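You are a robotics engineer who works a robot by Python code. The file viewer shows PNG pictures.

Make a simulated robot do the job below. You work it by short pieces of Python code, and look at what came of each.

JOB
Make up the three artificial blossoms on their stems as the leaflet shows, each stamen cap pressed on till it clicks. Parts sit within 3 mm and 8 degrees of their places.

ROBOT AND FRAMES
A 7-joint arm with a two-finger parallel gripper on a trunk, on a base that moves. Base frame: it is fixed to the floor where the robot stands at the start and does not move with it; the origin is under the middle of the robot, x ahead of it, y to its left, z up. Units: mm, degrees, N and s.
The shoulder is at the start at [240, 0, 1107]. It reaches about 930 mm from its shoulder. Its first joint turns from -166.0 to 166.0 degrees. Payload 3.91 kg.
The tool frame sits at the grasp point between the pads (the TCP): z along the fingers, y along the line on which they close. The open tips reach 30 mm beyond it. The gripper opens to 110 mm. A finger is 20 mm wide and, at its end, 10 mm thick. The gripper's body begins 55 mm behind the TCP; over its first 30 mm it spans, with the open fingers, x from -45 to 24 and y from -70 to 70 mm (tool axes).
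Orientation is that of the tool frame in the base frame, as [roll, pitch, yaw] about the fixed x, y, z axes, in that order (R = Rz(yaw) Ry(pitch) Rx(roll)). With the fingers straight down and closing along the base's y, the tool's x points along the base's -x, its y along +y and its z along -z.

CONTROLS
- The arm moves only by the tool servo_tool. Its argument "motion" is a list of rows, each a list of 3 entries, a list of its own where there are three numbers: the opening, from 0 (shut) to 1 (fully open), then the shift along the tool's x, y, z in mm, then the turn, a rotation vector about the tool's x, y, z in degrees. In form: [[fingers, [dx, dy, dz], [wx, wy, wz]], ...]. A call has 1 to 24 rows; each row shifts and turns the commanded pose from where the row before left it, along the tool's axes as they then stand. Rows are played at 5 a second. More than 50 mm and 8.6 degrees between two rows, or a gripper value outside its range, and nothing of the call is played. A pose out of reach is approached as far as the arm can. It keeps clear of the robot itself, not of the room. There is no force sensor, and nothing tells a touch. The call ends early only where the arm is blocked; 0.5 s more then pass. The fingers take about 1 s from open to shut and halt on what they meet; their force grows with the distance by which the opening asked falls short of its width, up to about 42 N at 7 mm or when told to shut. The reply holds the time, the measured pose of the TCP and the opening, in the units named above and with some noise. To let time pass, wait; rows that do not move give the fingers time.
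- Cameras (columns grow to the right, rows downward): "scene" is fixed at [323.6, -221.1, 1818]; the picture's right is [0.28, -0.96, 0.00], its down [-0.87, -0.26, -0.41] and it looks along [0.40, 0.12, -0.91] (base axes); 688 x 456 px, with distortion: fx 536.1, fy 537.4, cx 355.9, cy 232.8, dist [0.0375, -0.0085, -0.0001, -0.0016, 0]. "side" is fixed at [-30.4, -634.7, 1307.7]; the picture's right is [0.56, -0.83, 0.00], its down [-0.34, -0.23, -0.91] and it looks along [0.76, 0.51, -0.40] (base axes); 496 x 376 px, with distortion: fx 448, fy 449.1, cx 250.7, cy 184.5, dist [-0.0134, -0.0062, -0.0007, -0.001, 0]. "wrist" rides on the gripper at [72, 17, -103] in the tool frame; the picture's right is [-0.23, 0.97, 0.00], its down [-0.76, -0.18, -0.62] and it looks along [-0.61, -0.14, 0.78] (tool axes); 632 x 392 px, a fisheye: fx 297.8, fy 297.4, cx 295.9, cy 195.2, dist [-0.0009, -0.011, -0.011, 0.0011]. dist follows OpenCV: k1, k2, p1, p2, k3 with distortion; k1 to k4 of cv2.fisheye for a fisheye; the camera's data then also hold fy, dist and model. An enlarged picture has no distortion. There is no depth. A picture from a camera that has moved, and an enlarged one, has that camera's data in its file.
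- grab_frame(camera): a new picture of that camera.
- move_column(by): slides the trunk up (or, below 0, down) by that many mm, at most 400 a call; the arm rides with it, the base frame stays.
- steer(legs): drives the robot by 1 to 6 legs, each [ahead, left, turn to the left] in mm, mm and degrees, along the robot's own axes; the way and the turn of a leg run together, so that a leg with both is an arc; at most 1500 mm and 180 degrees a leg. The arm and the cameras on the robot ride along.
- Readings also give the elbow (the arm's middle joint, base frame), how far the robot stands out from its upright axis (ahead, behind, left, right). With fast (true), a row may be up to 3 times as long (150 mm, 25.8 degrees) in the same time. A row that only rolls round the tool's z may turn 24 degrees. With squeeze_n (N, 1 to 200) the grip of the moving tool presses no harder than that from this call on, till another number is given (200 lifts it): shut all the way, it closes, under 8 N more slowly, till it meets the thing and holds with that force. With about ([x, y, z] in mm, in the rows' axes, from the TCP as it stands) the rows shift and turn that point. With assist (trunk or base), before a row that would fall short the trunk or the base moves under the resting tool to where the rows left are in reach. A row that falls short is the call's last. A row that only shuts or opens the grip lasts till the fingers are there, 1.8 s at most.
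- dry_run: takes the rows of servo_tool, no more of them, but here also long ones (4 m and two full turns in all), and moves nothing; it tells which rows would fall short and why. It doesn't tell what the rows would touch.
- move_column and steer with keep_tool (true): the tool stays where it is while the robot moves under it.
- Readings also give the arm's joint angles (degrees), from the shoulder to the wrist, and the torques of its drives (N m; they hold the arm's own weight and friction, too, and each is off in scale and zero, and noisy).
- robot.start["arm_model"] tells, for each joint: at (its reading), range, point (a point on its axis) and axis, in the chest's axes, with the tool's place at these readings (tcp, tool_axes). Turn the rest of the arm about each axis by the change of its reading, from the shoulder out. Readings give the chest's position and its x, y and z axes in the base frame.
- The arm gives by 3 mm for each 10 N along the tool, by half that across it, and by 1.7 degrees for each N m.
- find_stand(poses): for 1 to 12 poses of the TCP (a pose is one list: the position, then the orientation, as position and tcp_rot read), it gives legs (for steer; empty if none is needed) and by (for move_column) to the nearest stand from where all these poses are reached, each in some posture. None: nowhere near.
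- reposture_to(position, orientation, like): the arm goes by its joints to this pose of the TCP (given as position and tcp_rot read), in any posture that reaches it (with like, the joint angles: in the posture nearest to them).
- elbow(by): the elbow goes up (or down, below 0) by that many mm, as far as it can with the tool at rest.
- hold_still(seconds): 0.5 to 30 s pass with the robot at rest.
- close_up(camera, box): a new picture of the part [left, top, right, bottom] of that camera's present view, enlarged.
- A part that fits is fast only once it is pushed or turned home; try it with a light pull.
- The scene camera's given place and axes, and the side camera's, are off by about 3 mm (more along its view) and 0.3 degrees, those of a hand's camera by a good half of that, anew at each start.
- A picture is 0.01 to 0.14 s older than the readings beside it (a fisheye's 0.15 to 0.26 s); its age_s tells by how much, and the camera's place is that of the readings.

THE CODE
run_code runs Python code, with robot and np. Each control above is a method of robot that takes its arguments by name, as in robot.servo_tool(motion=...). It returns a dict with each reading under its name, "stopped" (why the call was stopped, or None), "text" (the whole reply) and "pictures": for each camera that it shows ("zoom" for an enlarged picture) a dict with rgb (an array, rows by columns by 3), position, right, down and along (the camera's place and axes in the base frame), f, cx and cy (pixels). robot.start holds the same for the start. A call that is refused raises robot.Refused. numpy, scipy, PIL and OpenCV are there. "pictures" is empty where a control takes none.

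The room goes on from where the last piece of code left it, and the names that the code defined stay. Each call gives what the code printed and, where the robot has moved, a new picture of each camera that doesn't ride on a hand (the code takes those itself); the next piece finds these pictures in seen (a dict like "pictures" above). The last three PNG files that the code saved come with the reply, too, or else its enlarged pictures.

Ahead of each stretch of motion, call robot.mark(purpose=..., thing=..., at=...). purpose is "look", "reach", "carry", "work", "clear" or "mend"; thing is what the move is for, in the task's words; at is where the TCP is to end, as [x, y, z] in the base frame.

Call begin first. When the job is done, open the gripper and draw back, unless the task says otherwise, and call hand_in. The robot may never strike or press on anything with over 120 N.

Request:
begin()

```text
The code runs in /workdir/runs/start0.
time: 0.0
position: [499.1, 162.0, 1101.2]
tcp_rot: [-179.9, 0.0, 179.9]
opening: 110.3
joint angles: [-98.8, 99.6, 58.0, 130.7, 60.8, 106.7, 141.0]
joint torques: [0.34, 13.06, -6.67, -3.61, -0.09, 0.01, -0.02]
elbow: [215.9, 352.9, 1185.1]
trunk travel left (down, up): [-622.0, 61.0]
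robot x, y, heading: [-5.0, -1.1, 0.0]
stands out: [550.0, 340.0, 426.0, 340.0]
chest position: [139.2, 0.4, 1107.8]
chest axes: [[1.0, 0.0, 0.0], [0.0, 1.0, 0.0], [0.0, 0.0, 1.0]]
at 0 s; pictures: scene, side
```

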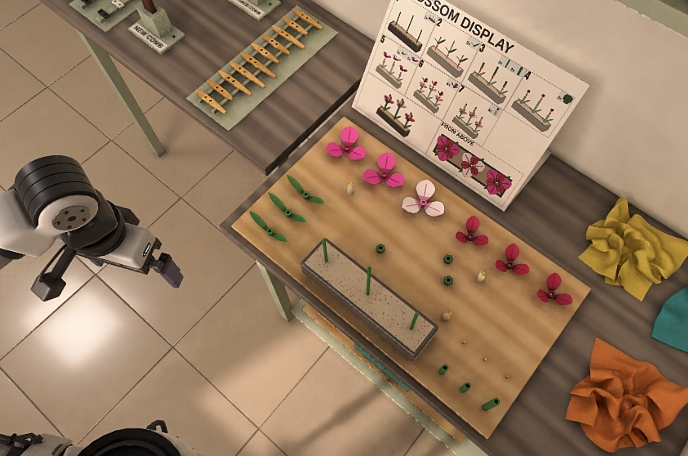

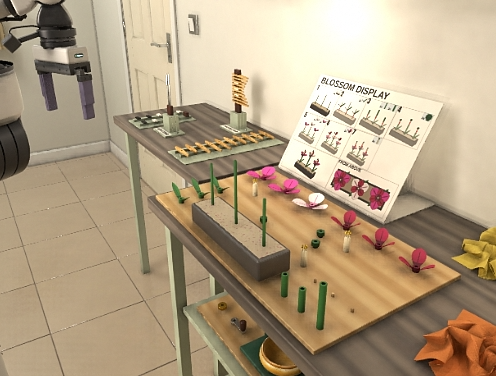

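```python
import numpy as np
from PIL import Image
def save(p,name): Image.fromarray(p['rgb']).save(name)
r=robot.close_up(camera='scene',box=[350,0,600,215]); print(r['text']); save(r['pictures']['zoom'],'a.png')
r=robot.close_up(camera='side',box=[275,65,450,230]); save(r['pictures']['zoom'],'b.png')
print({k:v for k,v in r['pictures']['zoom'].items() if k!='rgb'})
print(robot.start.keys()); print(robot.start['arm_model'])
```

```text
2.12 times; it has an f, cx and cy of its own
{'position': array([ -30.4, -634.7, 1307.7]), 'right': array([ 0.5567, -0.8307,  0.    ]), 'down': array([-0.3364, -0.2254, -0.9144]), 'along': array([ 0.7596,  0.509 , -0.4049]), 'f': 1017.0, 'cx': -7.1, 'cy': 271.6, 'age_s': 0.082}
dict_keys(['stopped', 'text', 'time', 'position', 'tcp_rot', 'opening', 'joint angles', 'joint torques', 'elbow', 'trunk travel left (down, up)', 'robot x, y, heading', 'stands out', 'chest position', 'chest axes', 'pictures', 'arm_model'])
{'at': [-98.85, 99.58, 57.98, 130.71, 60.8, 106.72, 141.0], 'range': [[-164.0, 164.0], [-66.0, 124.0], [-147.0, 147.0], [2.0, 147.0], [-164.0, 164.0], [-115.0, 115.0], [-172.0, 172.0]], 'point': [[100.0, 0.0, 100.0], [100.0, 0.0, 0.0], [83.6, 105.2, 18.0], [75.4, 352.3, 78.4], [176.7, 309.9, 128.0], [358.9, 162.3, 198.4], [358.9, 162.3, 128.4]], 'axis': [[0.0, 0.0, -1.0], [0.9881, 0.1538, 0.0], [-0.1517, 0.9743, 0.1665], [0.5022, 0.221, -0.836], [0.7442, -0.6028, 0.2877], [0.6294, 0.7771, 0.0], [0.0, 0.0, -1.0]], 'slides': [False, False, False, False, False, False, False], 'tcp': [358.9, 162.3, -6.6], 'tool_axes': [[-1.0, 0.0, 0.0], [0.0, 1.0, 0.0], [0.0, 0.0, -1.0]]}
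at 0 s; pictures: a.png, b.png
```

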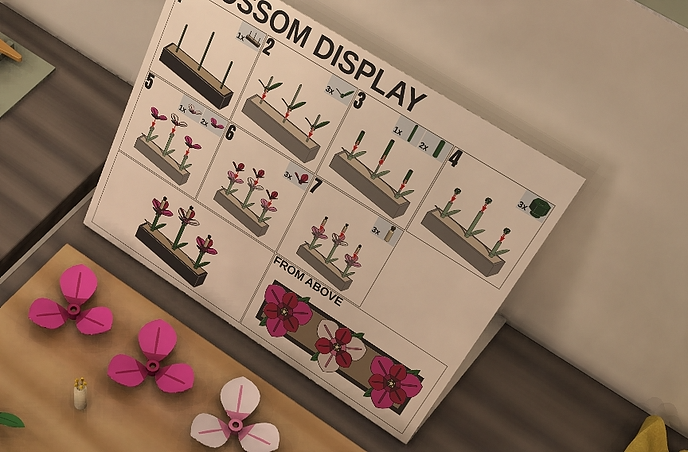

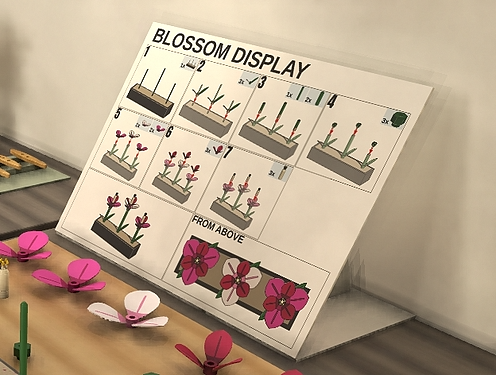

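```python
def cu(cam,box,name,scale=1):
    r=robot.close_up(camera=cam,box=box); p=r['pictures']['zoom']
    im=Image.fromarray(p['rgb'])
    if scale!=1: im=im.resize((int(im.width*scale),int(im.height*scale)),Image.LANCZOS)
    im.save(name); print(name,r['text'],p['rgb'].shape); return p
cu('scene',[375,0,485,85],'a.png',1.6)
cu('scene',[460,45,580,140],'b.png',1.6)
cu('scene',[360,45,470,125],'c.png',1.6);
```

```text
a.png 5.39 times; it has an f, cx and cy of its own (452, 688, 3)
b.png 4.79 times; it has an f, cx and cy of its own (452, 688, 3)
c.png 5.71 times; it has an f, cx and cy of its own (452, 688, 3)
at 0 s; pictures: a.png, b.png, c.png
```

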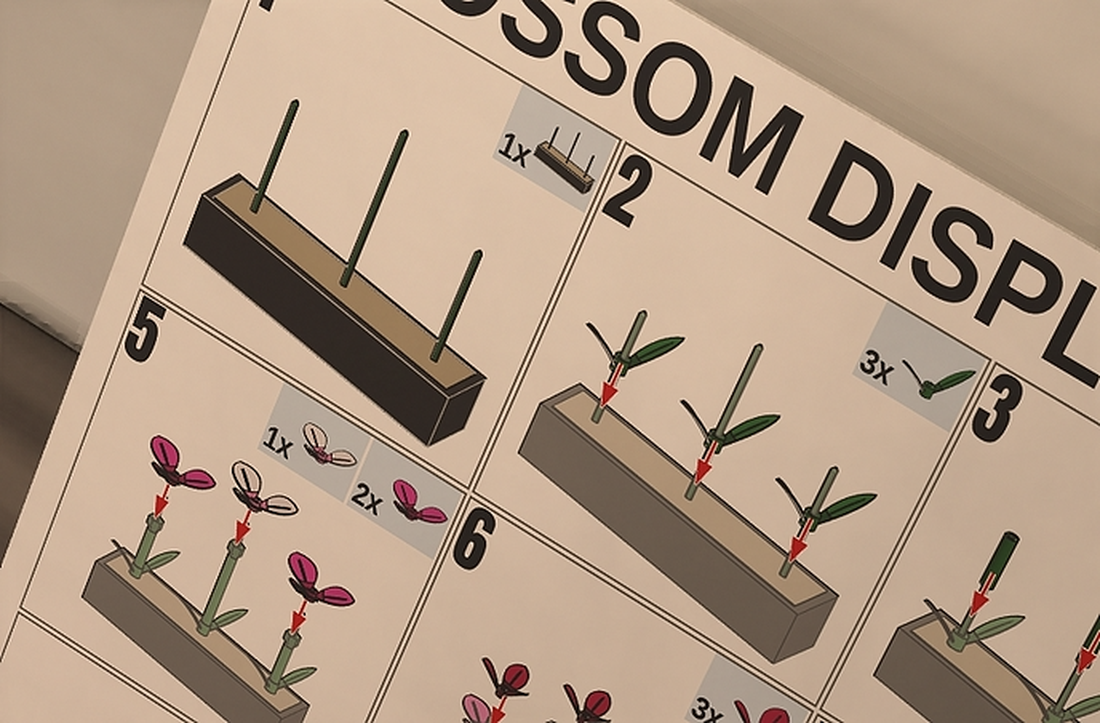

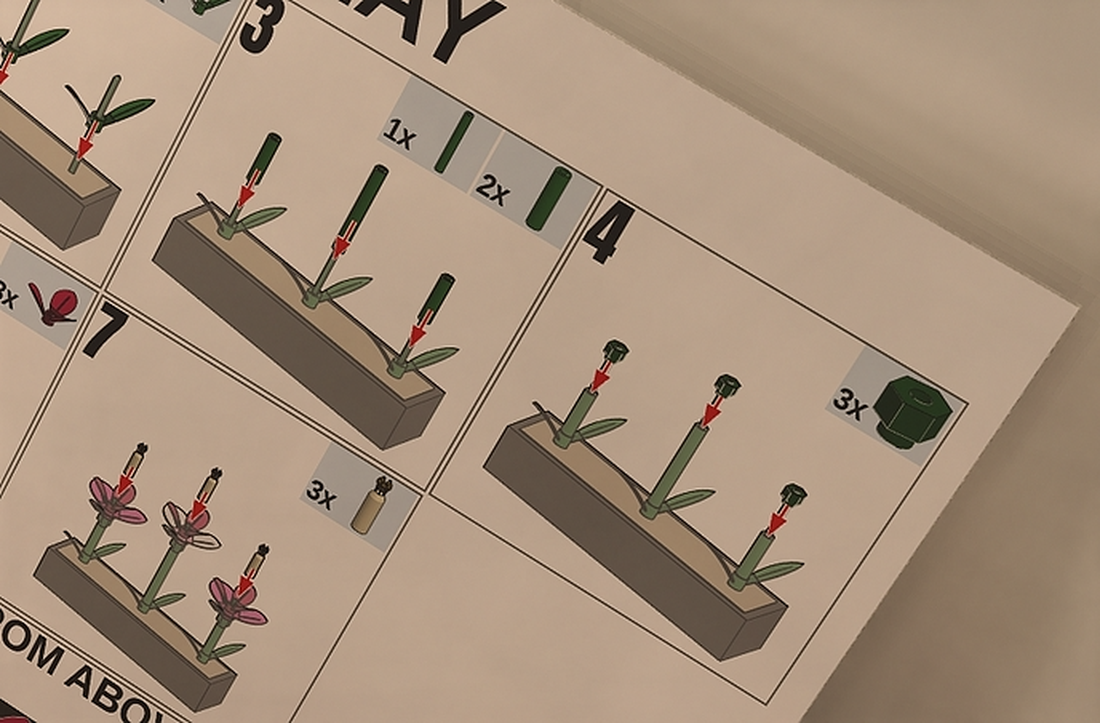

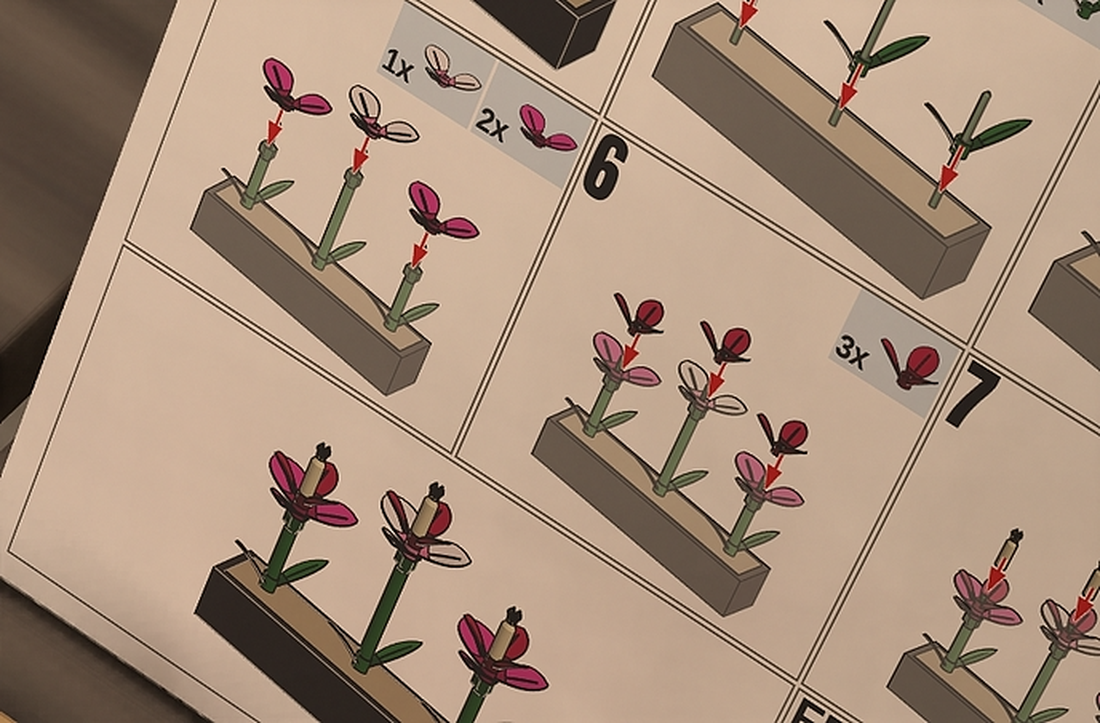

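```python
cu('scene',[420,120,530,205],'a.png',1.6)
cu('scene',[400,70,505,150],'b.png',1.6)
cu('scene',[355,85,440,145],'c.png',1.6);
```

```text
a.png 5.34 times; it has an f, cx and cy of its own (452, 688, 3)
b.png 5.68 times; it has an f, cx and cy of its own (452, 688, 3)
c.png 7.60 times; it has an f, cx and cy of its own (452, 688, 3)
at 0 s; pictures: a.png, b.png, c.png
```

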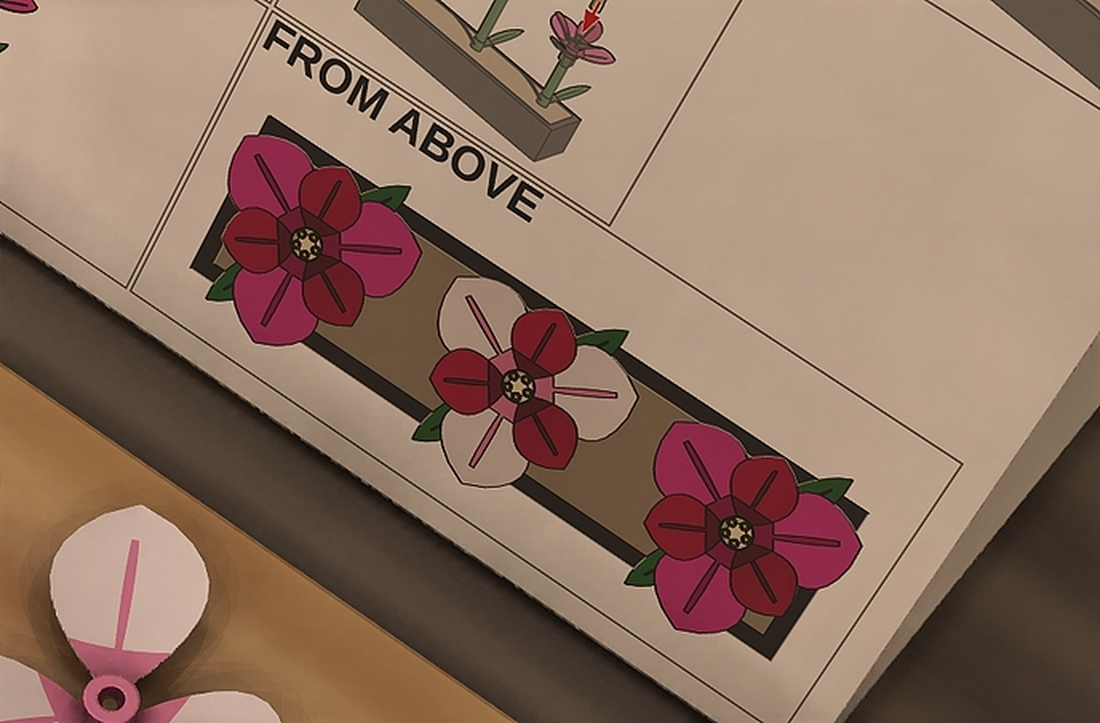

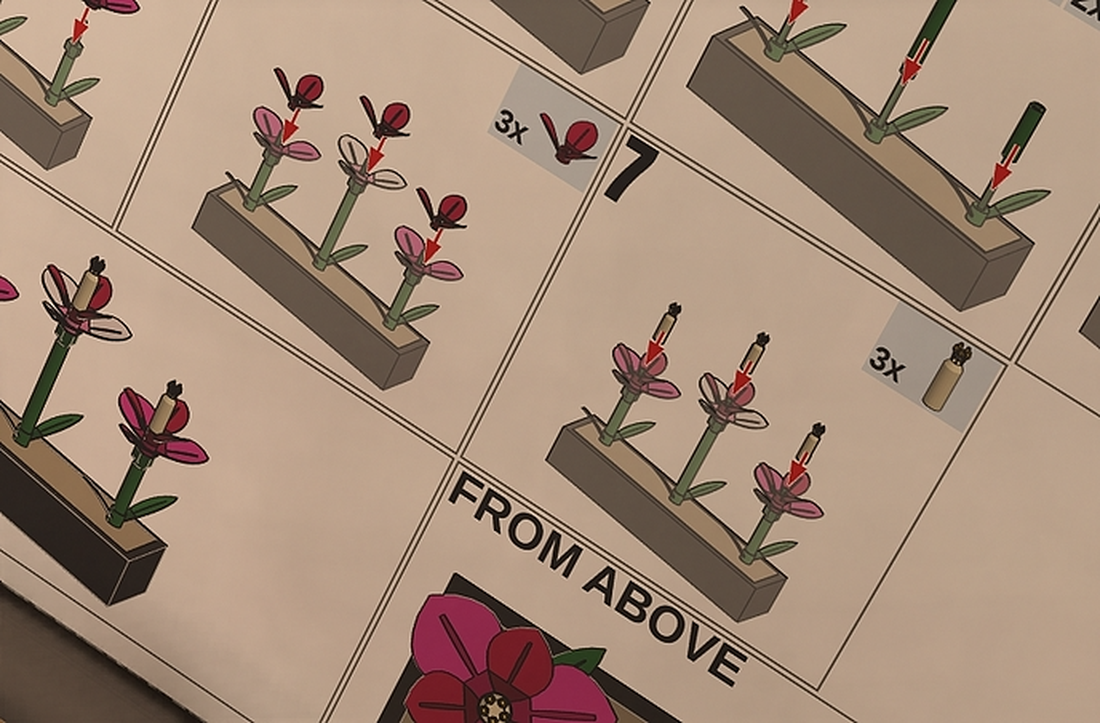

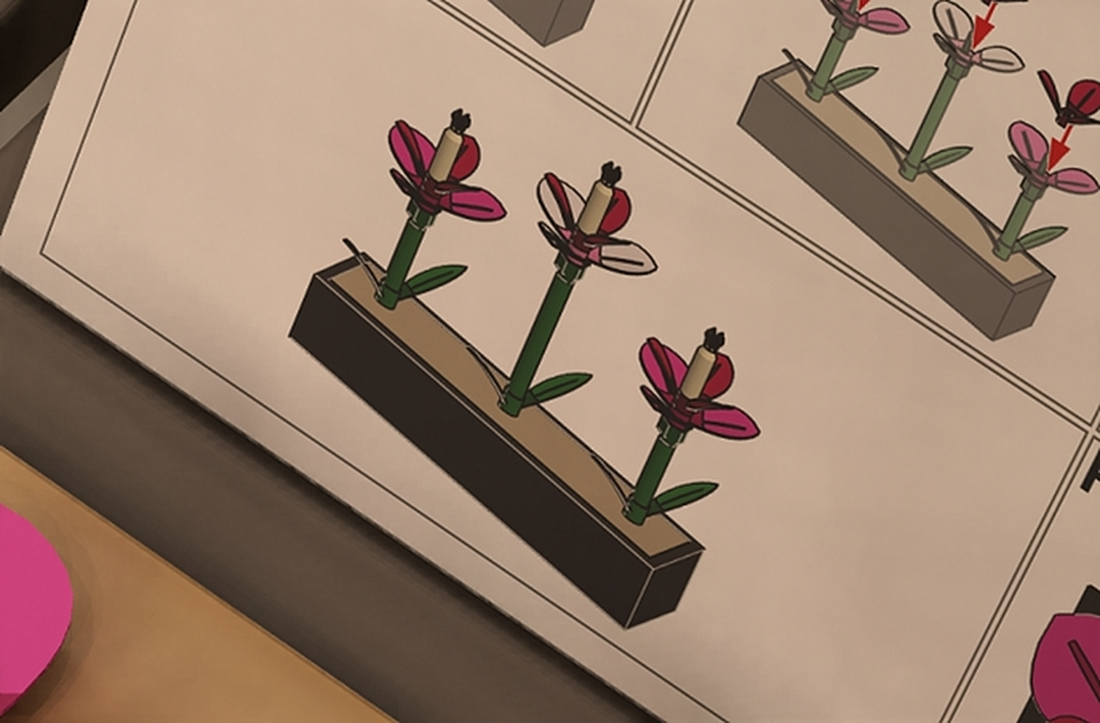

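```python
cu('scene',[240,160,350,250],'a.png',1.6)
cu('scene',[315,115,455,225],'b.png',1.6)
cu('scene',[445,205,585,320],'c.png',1.6);
```

```text
a.png 5.04 times; it has an f, cx and cy of its own (452, 688, 3)
b.png 4.13 times; it has an f, cx and cy of its own (452, 688, 3)
c.png 3.95 times; it has an f, cx and cy of its own (452, 688, 3)
at 0 s; pictures: a.png, b.png, c.png
```

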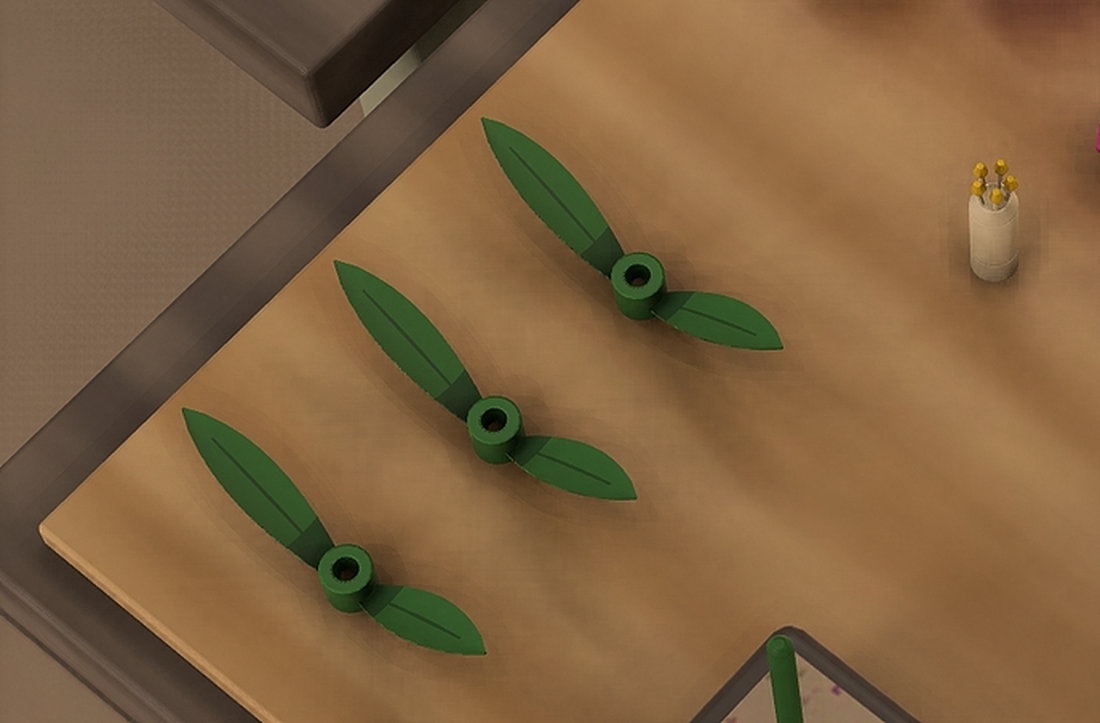

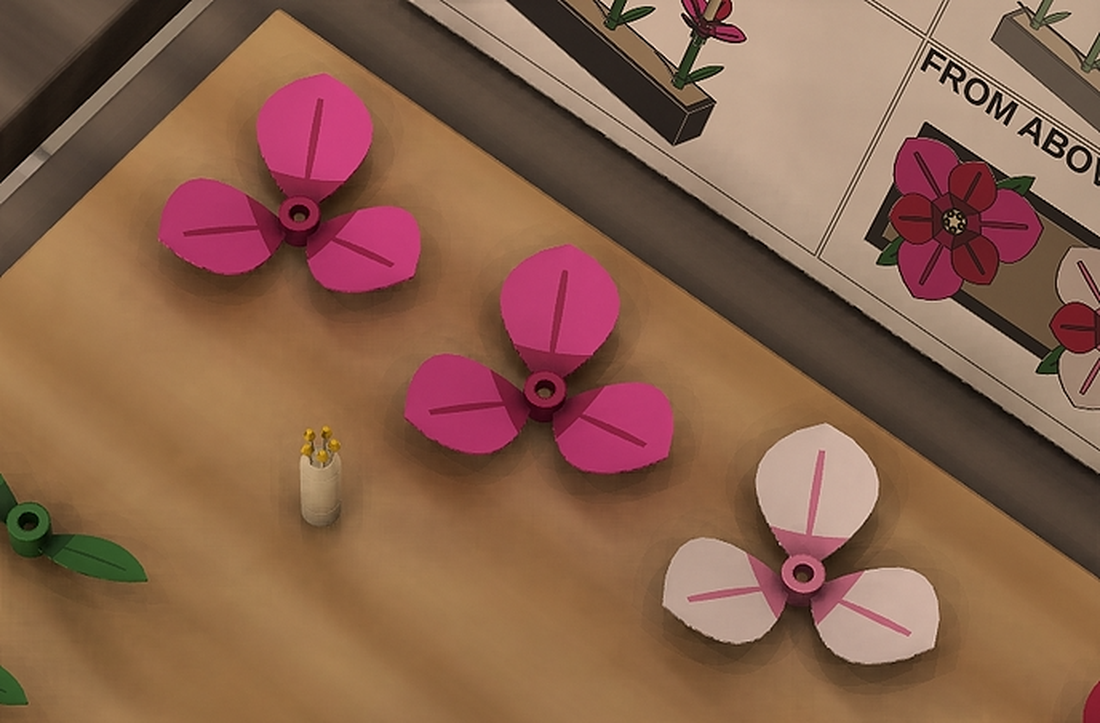

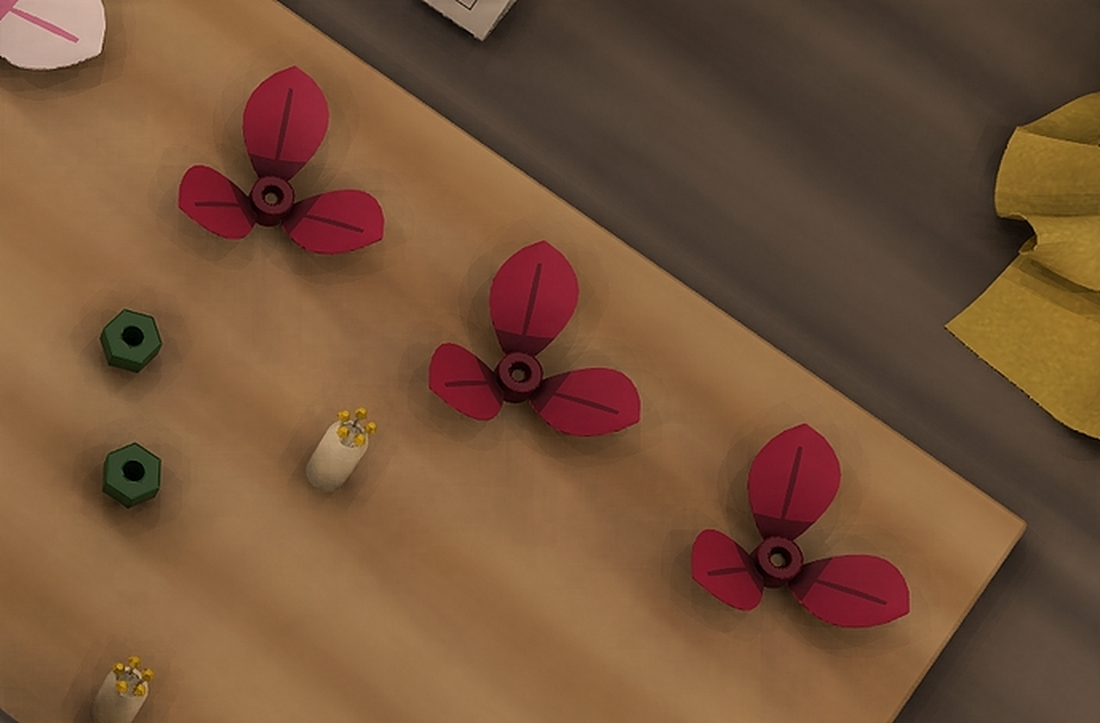

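```python
cu('scene',[290,230,450,365],'a.png',1.6)
cu('scene',[415,325,535,420],'b.png',1.6)
cu('scene',[420,245,510,330],'c.png',1.6);
```

```text
a.png 3.37 times; it has an f, cx and cy of its own (452, 688, 3)
b.png 4.79 times; it has an f, cx and cy of its own (452, 688, 3)
c.png 5.34 times; it has an f, cx and cy of its own (452, 688, 3)
at 0 s; pictures: a.png, b.png, c.png
```

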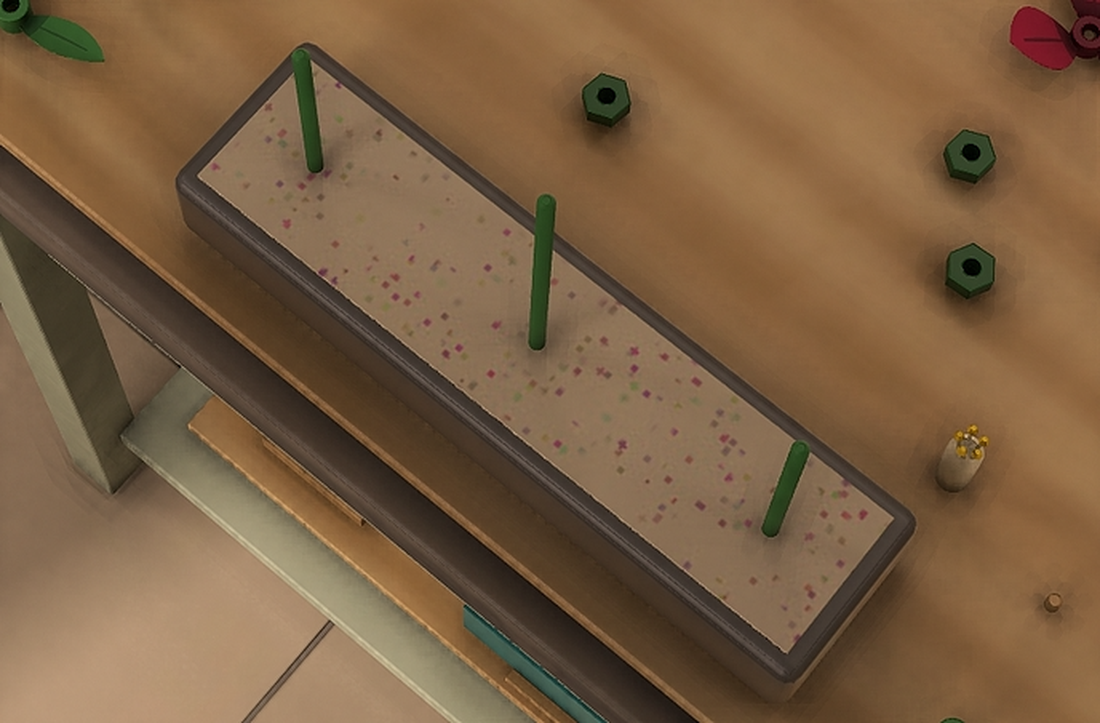

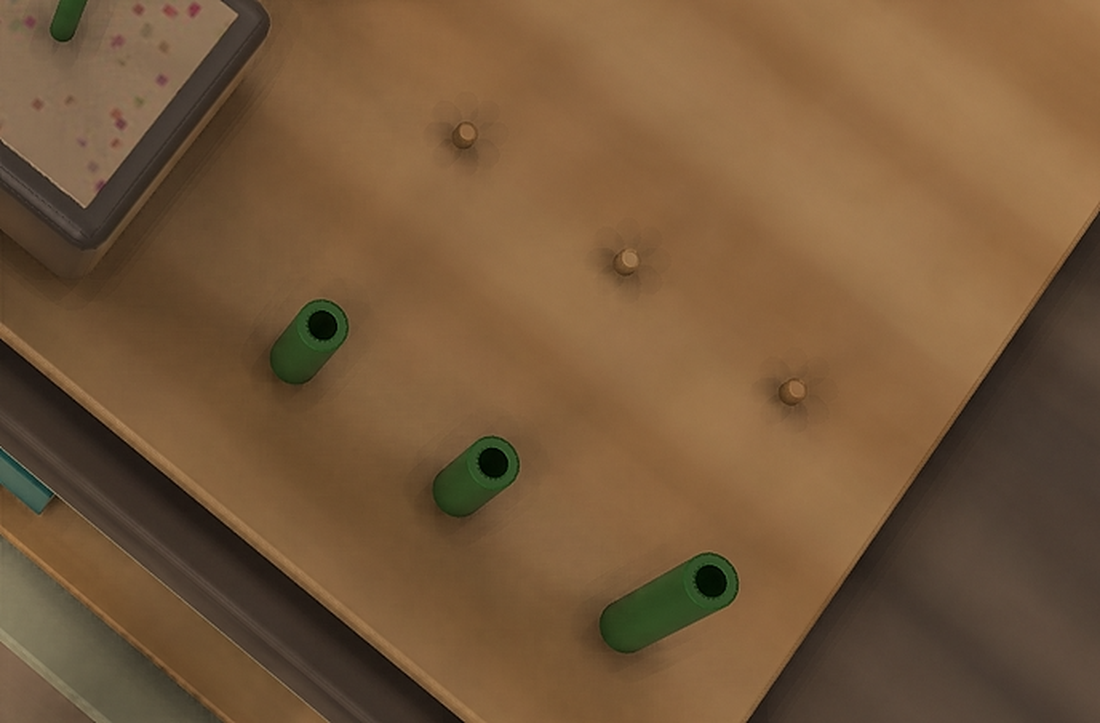

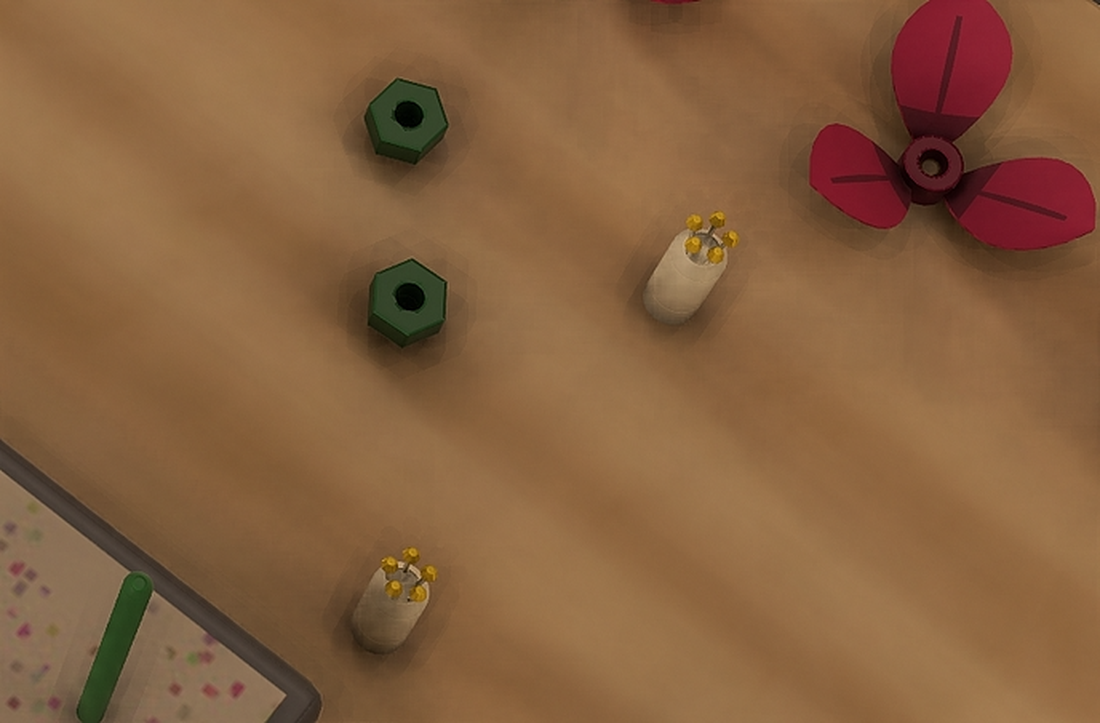

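```python
cu('side',[155,150,300,285],'a.png',2)
cu('side',[265,220,375,335],'b.png',2)
cu('side',[325,200,445,285],'c.png',2);
```

```text
a.png 2.78 times; it has an f, cx and cy of its own (375, 496, 3)
b.png 3.25 times; it has an f, cx and cy of its own (375, 496, 3)
c.png 4.10 times; it has an f, cx and cy of its own (375, 496, 3)
at 0 s; pictures: a.png, b.png, c.png
```

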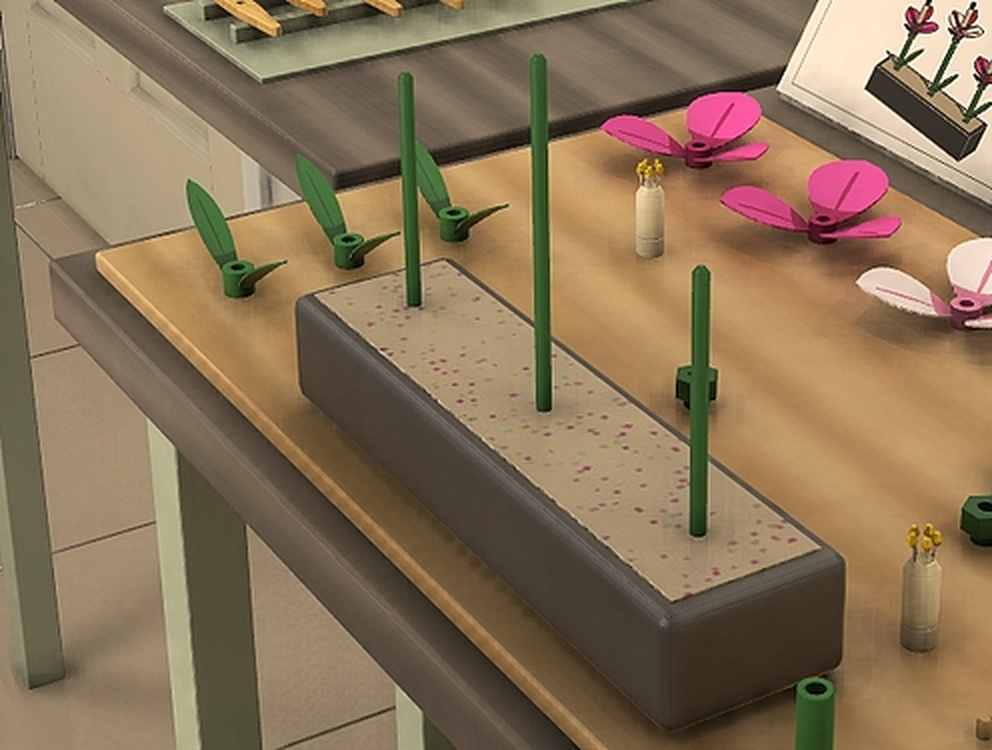

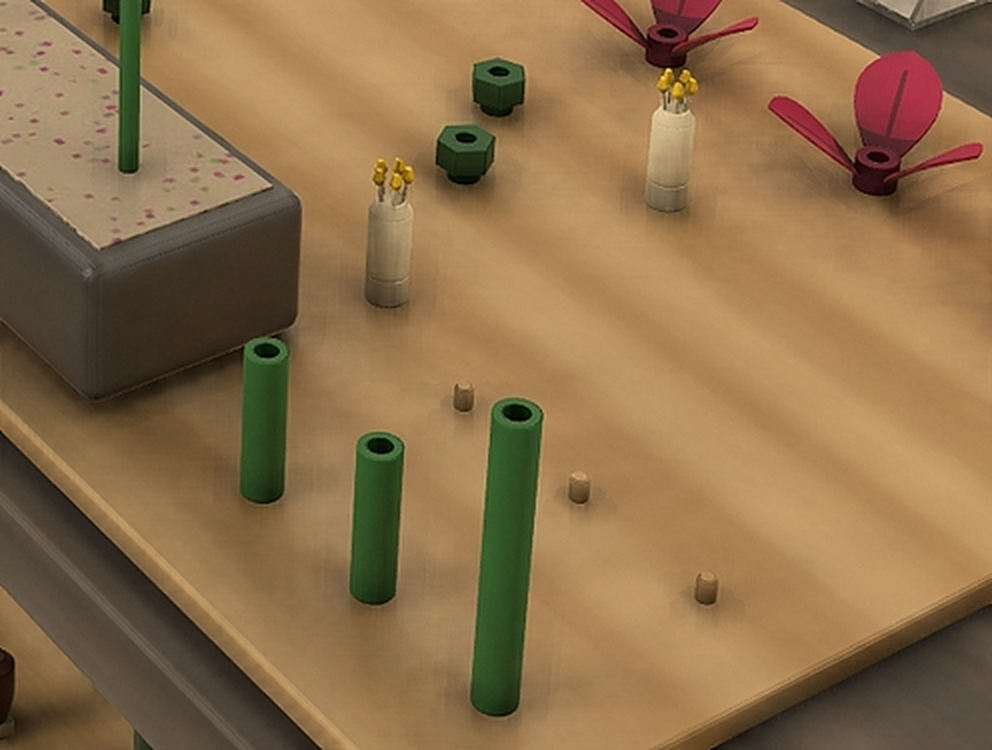

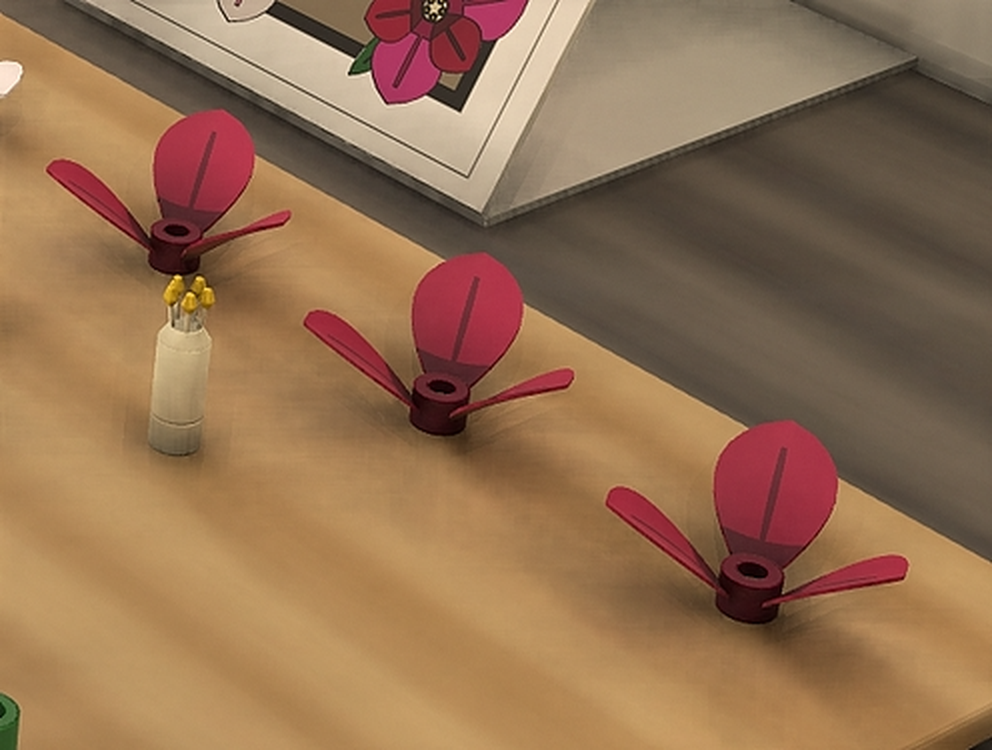

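```python
import cv2
from scipy.spatial.transform import Rotation as Rot
from scipy.optimize import least_squares
def Z(cam,box): 
    p=robot.close_up(camera=cam,box=[int(round(b)) for b in box])['pictures']['zoom']; p['cam']=cam; return p
def ray(p,u,v,s=1):
    u=(u+0.5)/s-0.5; v=(v+0.5)/s-0.5
    d=p['along']+p['right']*(u-p['cx'])/p['f']+p['down']*(v-p['cy'])/p['f']
    return np.array(p['position']),d/np.linalg.norm(d)
def tri(*rays):
    A=np.zeros((3,3));b=np.zeros(3)
    for o,d in rays:
        M=np.eye(3)-np.outer(d,d);A+=M;b+=M@o
    x=np.linalg.solve(A,b)
    return x,[round(float(np.linalg.norm(np.cross(x-o,d))),2) for o,d in rays]
def onz(r,z): o,d=r; return o+d*(z-o[2])/d[2]
np.set_printoptions(precision=2,suppress=True,linewidth=150)
S1=Z('scene',[290,230,450,365]); D1=Z('side',[155,150,300,285]); S2=Z('scene',[415,325,535,420]); D2=Z('side',[265,220,375,335]); S3=Z('scene',[240,160,350,250])
S4=Z('scene',[315,115,455,225]);S5=Z('scene',[445,205,585,320]);D3=Z('side',[325,200,445,285]);S6=Z('scene',[420,245,510,330])
for n,a,b in [('tip1',(S1,301,54),(D1,405,73)),('tip2',(S1,546,200),(D1,538,56)),('tip3',(S1,800,447),(D1,701,267)),
 ('base1',(S1,315,166),(D1,414,303)),('base2',(S1,537,343),(D1,544,407)),('base3',(S1,770,530),(D1,698,532)),
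 ('leaf1',(S3,346,569),(D1,237,268)),('leaf2',(S3,494,420),(D1,348,240)),('leaf3',(S3,638,275),(D1,453,214)),
 ('sl1',(S2,322,325),(D2,267,350)),('sl2',(S2,493,462),(D2,380,445)),('sl3',(S2,711,580),(D2,517,412)),
 ('peg1',(S2,467,132),(D2,464,386)),('peg2',(S2,629,258),(D2,580,476)),('peg3',(S2,796,388),(D2,707,576)),
 ('cal2',(S6,408,115),(D2,499,71)),('cal3',(S6,409,296),(D2,466,137)),
 ('o1',(S4,299,214),(D1,698,149)),('o2',(S4,545,390),(D1,823,221)),('o3',(S4,803,574),(D1,968,303)),
 ('i1',(S5,272,195),(D3,175,231)),('i2',(S5,520,373),(D3,440,386)),('i3',(S5,780,557),(D3,751,570))]:
    print(n,*tri(ray(a[0],a[1],a[2],1.6),ray(b[0],b[1],b[2],2)))
print(robot.start['pictures']['scene'].keys())
w=robot.grab_frame(camera='wrist')['pictures']['wrist']; print({k:v for k,v in w.items() if k!='rgb'}); save(w,'a.png')
```

```text
tip1 [668.65 -61.83 959.39] [1.56, 1.56]
tip2 [ 627.83 -155.16  998.92] [1.48, 1.48]
tip3 [ 587.19 -248.54  958.45] [1.48, 1.48]
base1 [668.61 -61.61 860.1 ] [1.82, 1.82]
base2 [ 627.67 -155.37  859.89] [1.65, 1.65]
base3 [ 586.85 -248.84  858.86] [1.61, 1.61]
leaf1 [712.43  75.75 821.64] [1.73, 1.73]
leaf2 [763.17  53.61 821.57] [2.07, 2.07]
leaf3 [814.1   31.73 821.04] [2.06, 2.06]
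sl1 [ 538.22 -323.58  852.93] [1.28, 1.28]
sl2 [ 519.01 -367.67  852.65] [1.09, 1.09]
sl3 [ 499.83 -411.9   892.58] [1.04, 1.04]
peg1 [ 602.76 -351.84  813.97] [1.47, 1.47]
peg2 [ 583.79 -395.89  813.68] [1.51, 1.51]
peg3 [ 564.62 -440.08  813.24] [1.4, 1.4]
cal2 [ 756.26 -287.47  822.41] [2.21, 2.21]
cal3 [ 712.57 -297.15  822.13] [2.0, 2.0]
o1 [952.45 -17.14 817.12] [2.6, 2.6]
o2 [ 909.66 -113.99  817.94] [2.61, 2.61]
o3 [ 867.34 -210.83  818.88] [2.96, 2.96]
i1 [ 819.37 -320.67  817.76] [2.27, 2.27]
i2 [ 780.82 -408.19  817.91] [2.29, 2.29]
i3 [ 743.57 -495.74  816.78] [2.15, 2.15]
dict_keys(['position', 'right', 'down', 'along', 'f', 'cx', 'cy', 'fy', 'dist', 'model', 'age_s', 'rgb'])
{'position': array([ 427.2,  180.2, 1203.8]), 'right': array([ 0.23,  0.97, -0.  ]), 'down': array([ 0.76, -0.18,  0.62]), 'along': array([ 0.61, -0.14, -0.78]), 'f': 297.8, 'cx': 295.9, 'cy': 195.2, 'fy': 297.4, 'dist': array([-0.  , -0.01, -0.01,  0.  ]), 'model': 'fisheye', 'age_s': 0.153}
at 0 s; pictures: a.png
```

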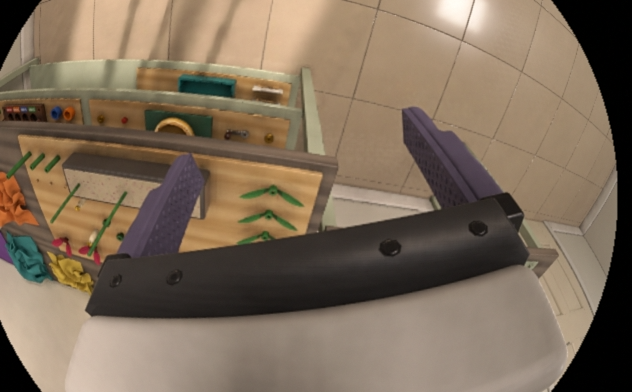

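```python
cu('side',[285,183,337,222],'a.png',2)
cu('side',[392,243,444,282],'b.png',2)
cu('side',[165,172,225,217],'c.png',2);
```

```text
a.png 9.51 times; it has an f, cx and cy of its own (375, 496, 3)
b.png 9.43 times; it has an f, cx and cy of its own (375, 496, 3)
c.png 8.26 times; it has an f, cx and cy of its own (375, 496, 3)
at 0 s; pictures: a.png, b.png, c.png
```

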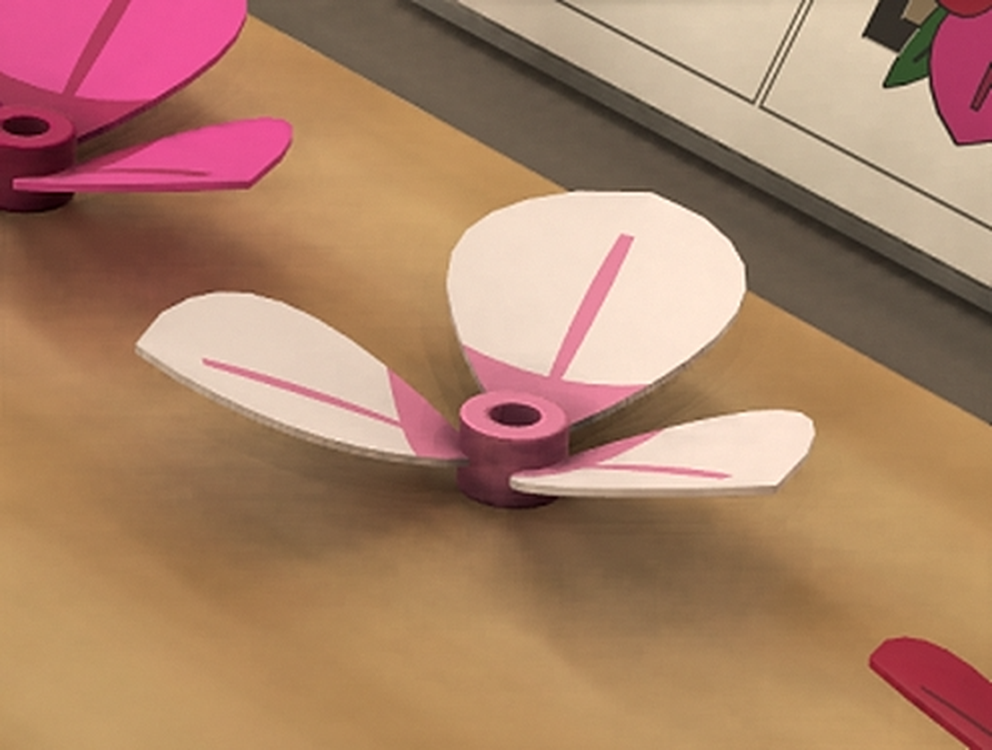

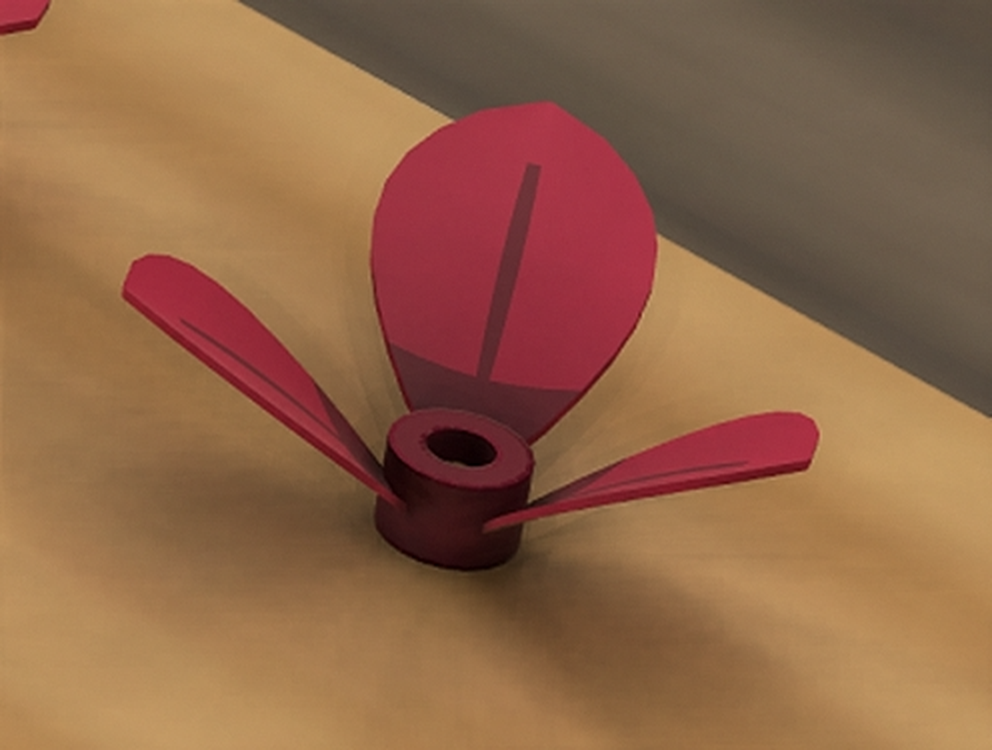

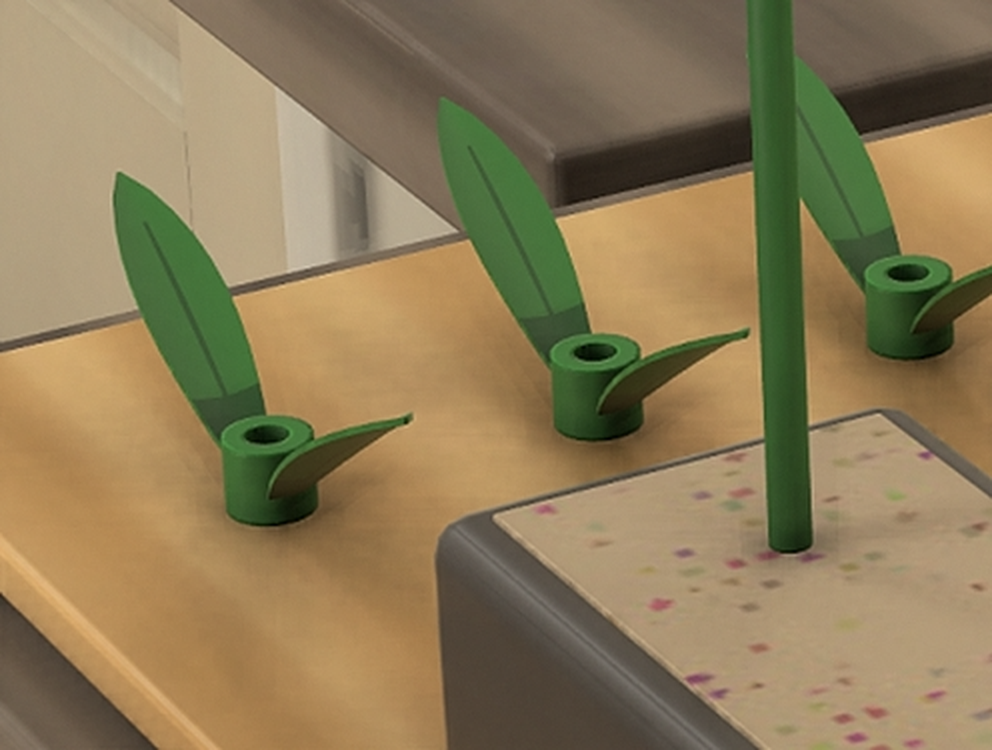

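```python
cu('scene',[388,175,458,221],'a.png',1.6)
cu('scene',[520,268,590,314],'b.png',1.6)
cu('side',[305,222,365,267],'c.png',2);
```

```text
a.png 9.84 times; it has an f, cx and cy of its own (452, 688, 3)
b.png 9.86 times; it has an f, cx and cy of its own (452, 688, 3)
c.png 8.24 times; it has an f, cx and cy of its own (375, 496, 3)
at 0 s; pictures: a.png, b.png, c.png
```

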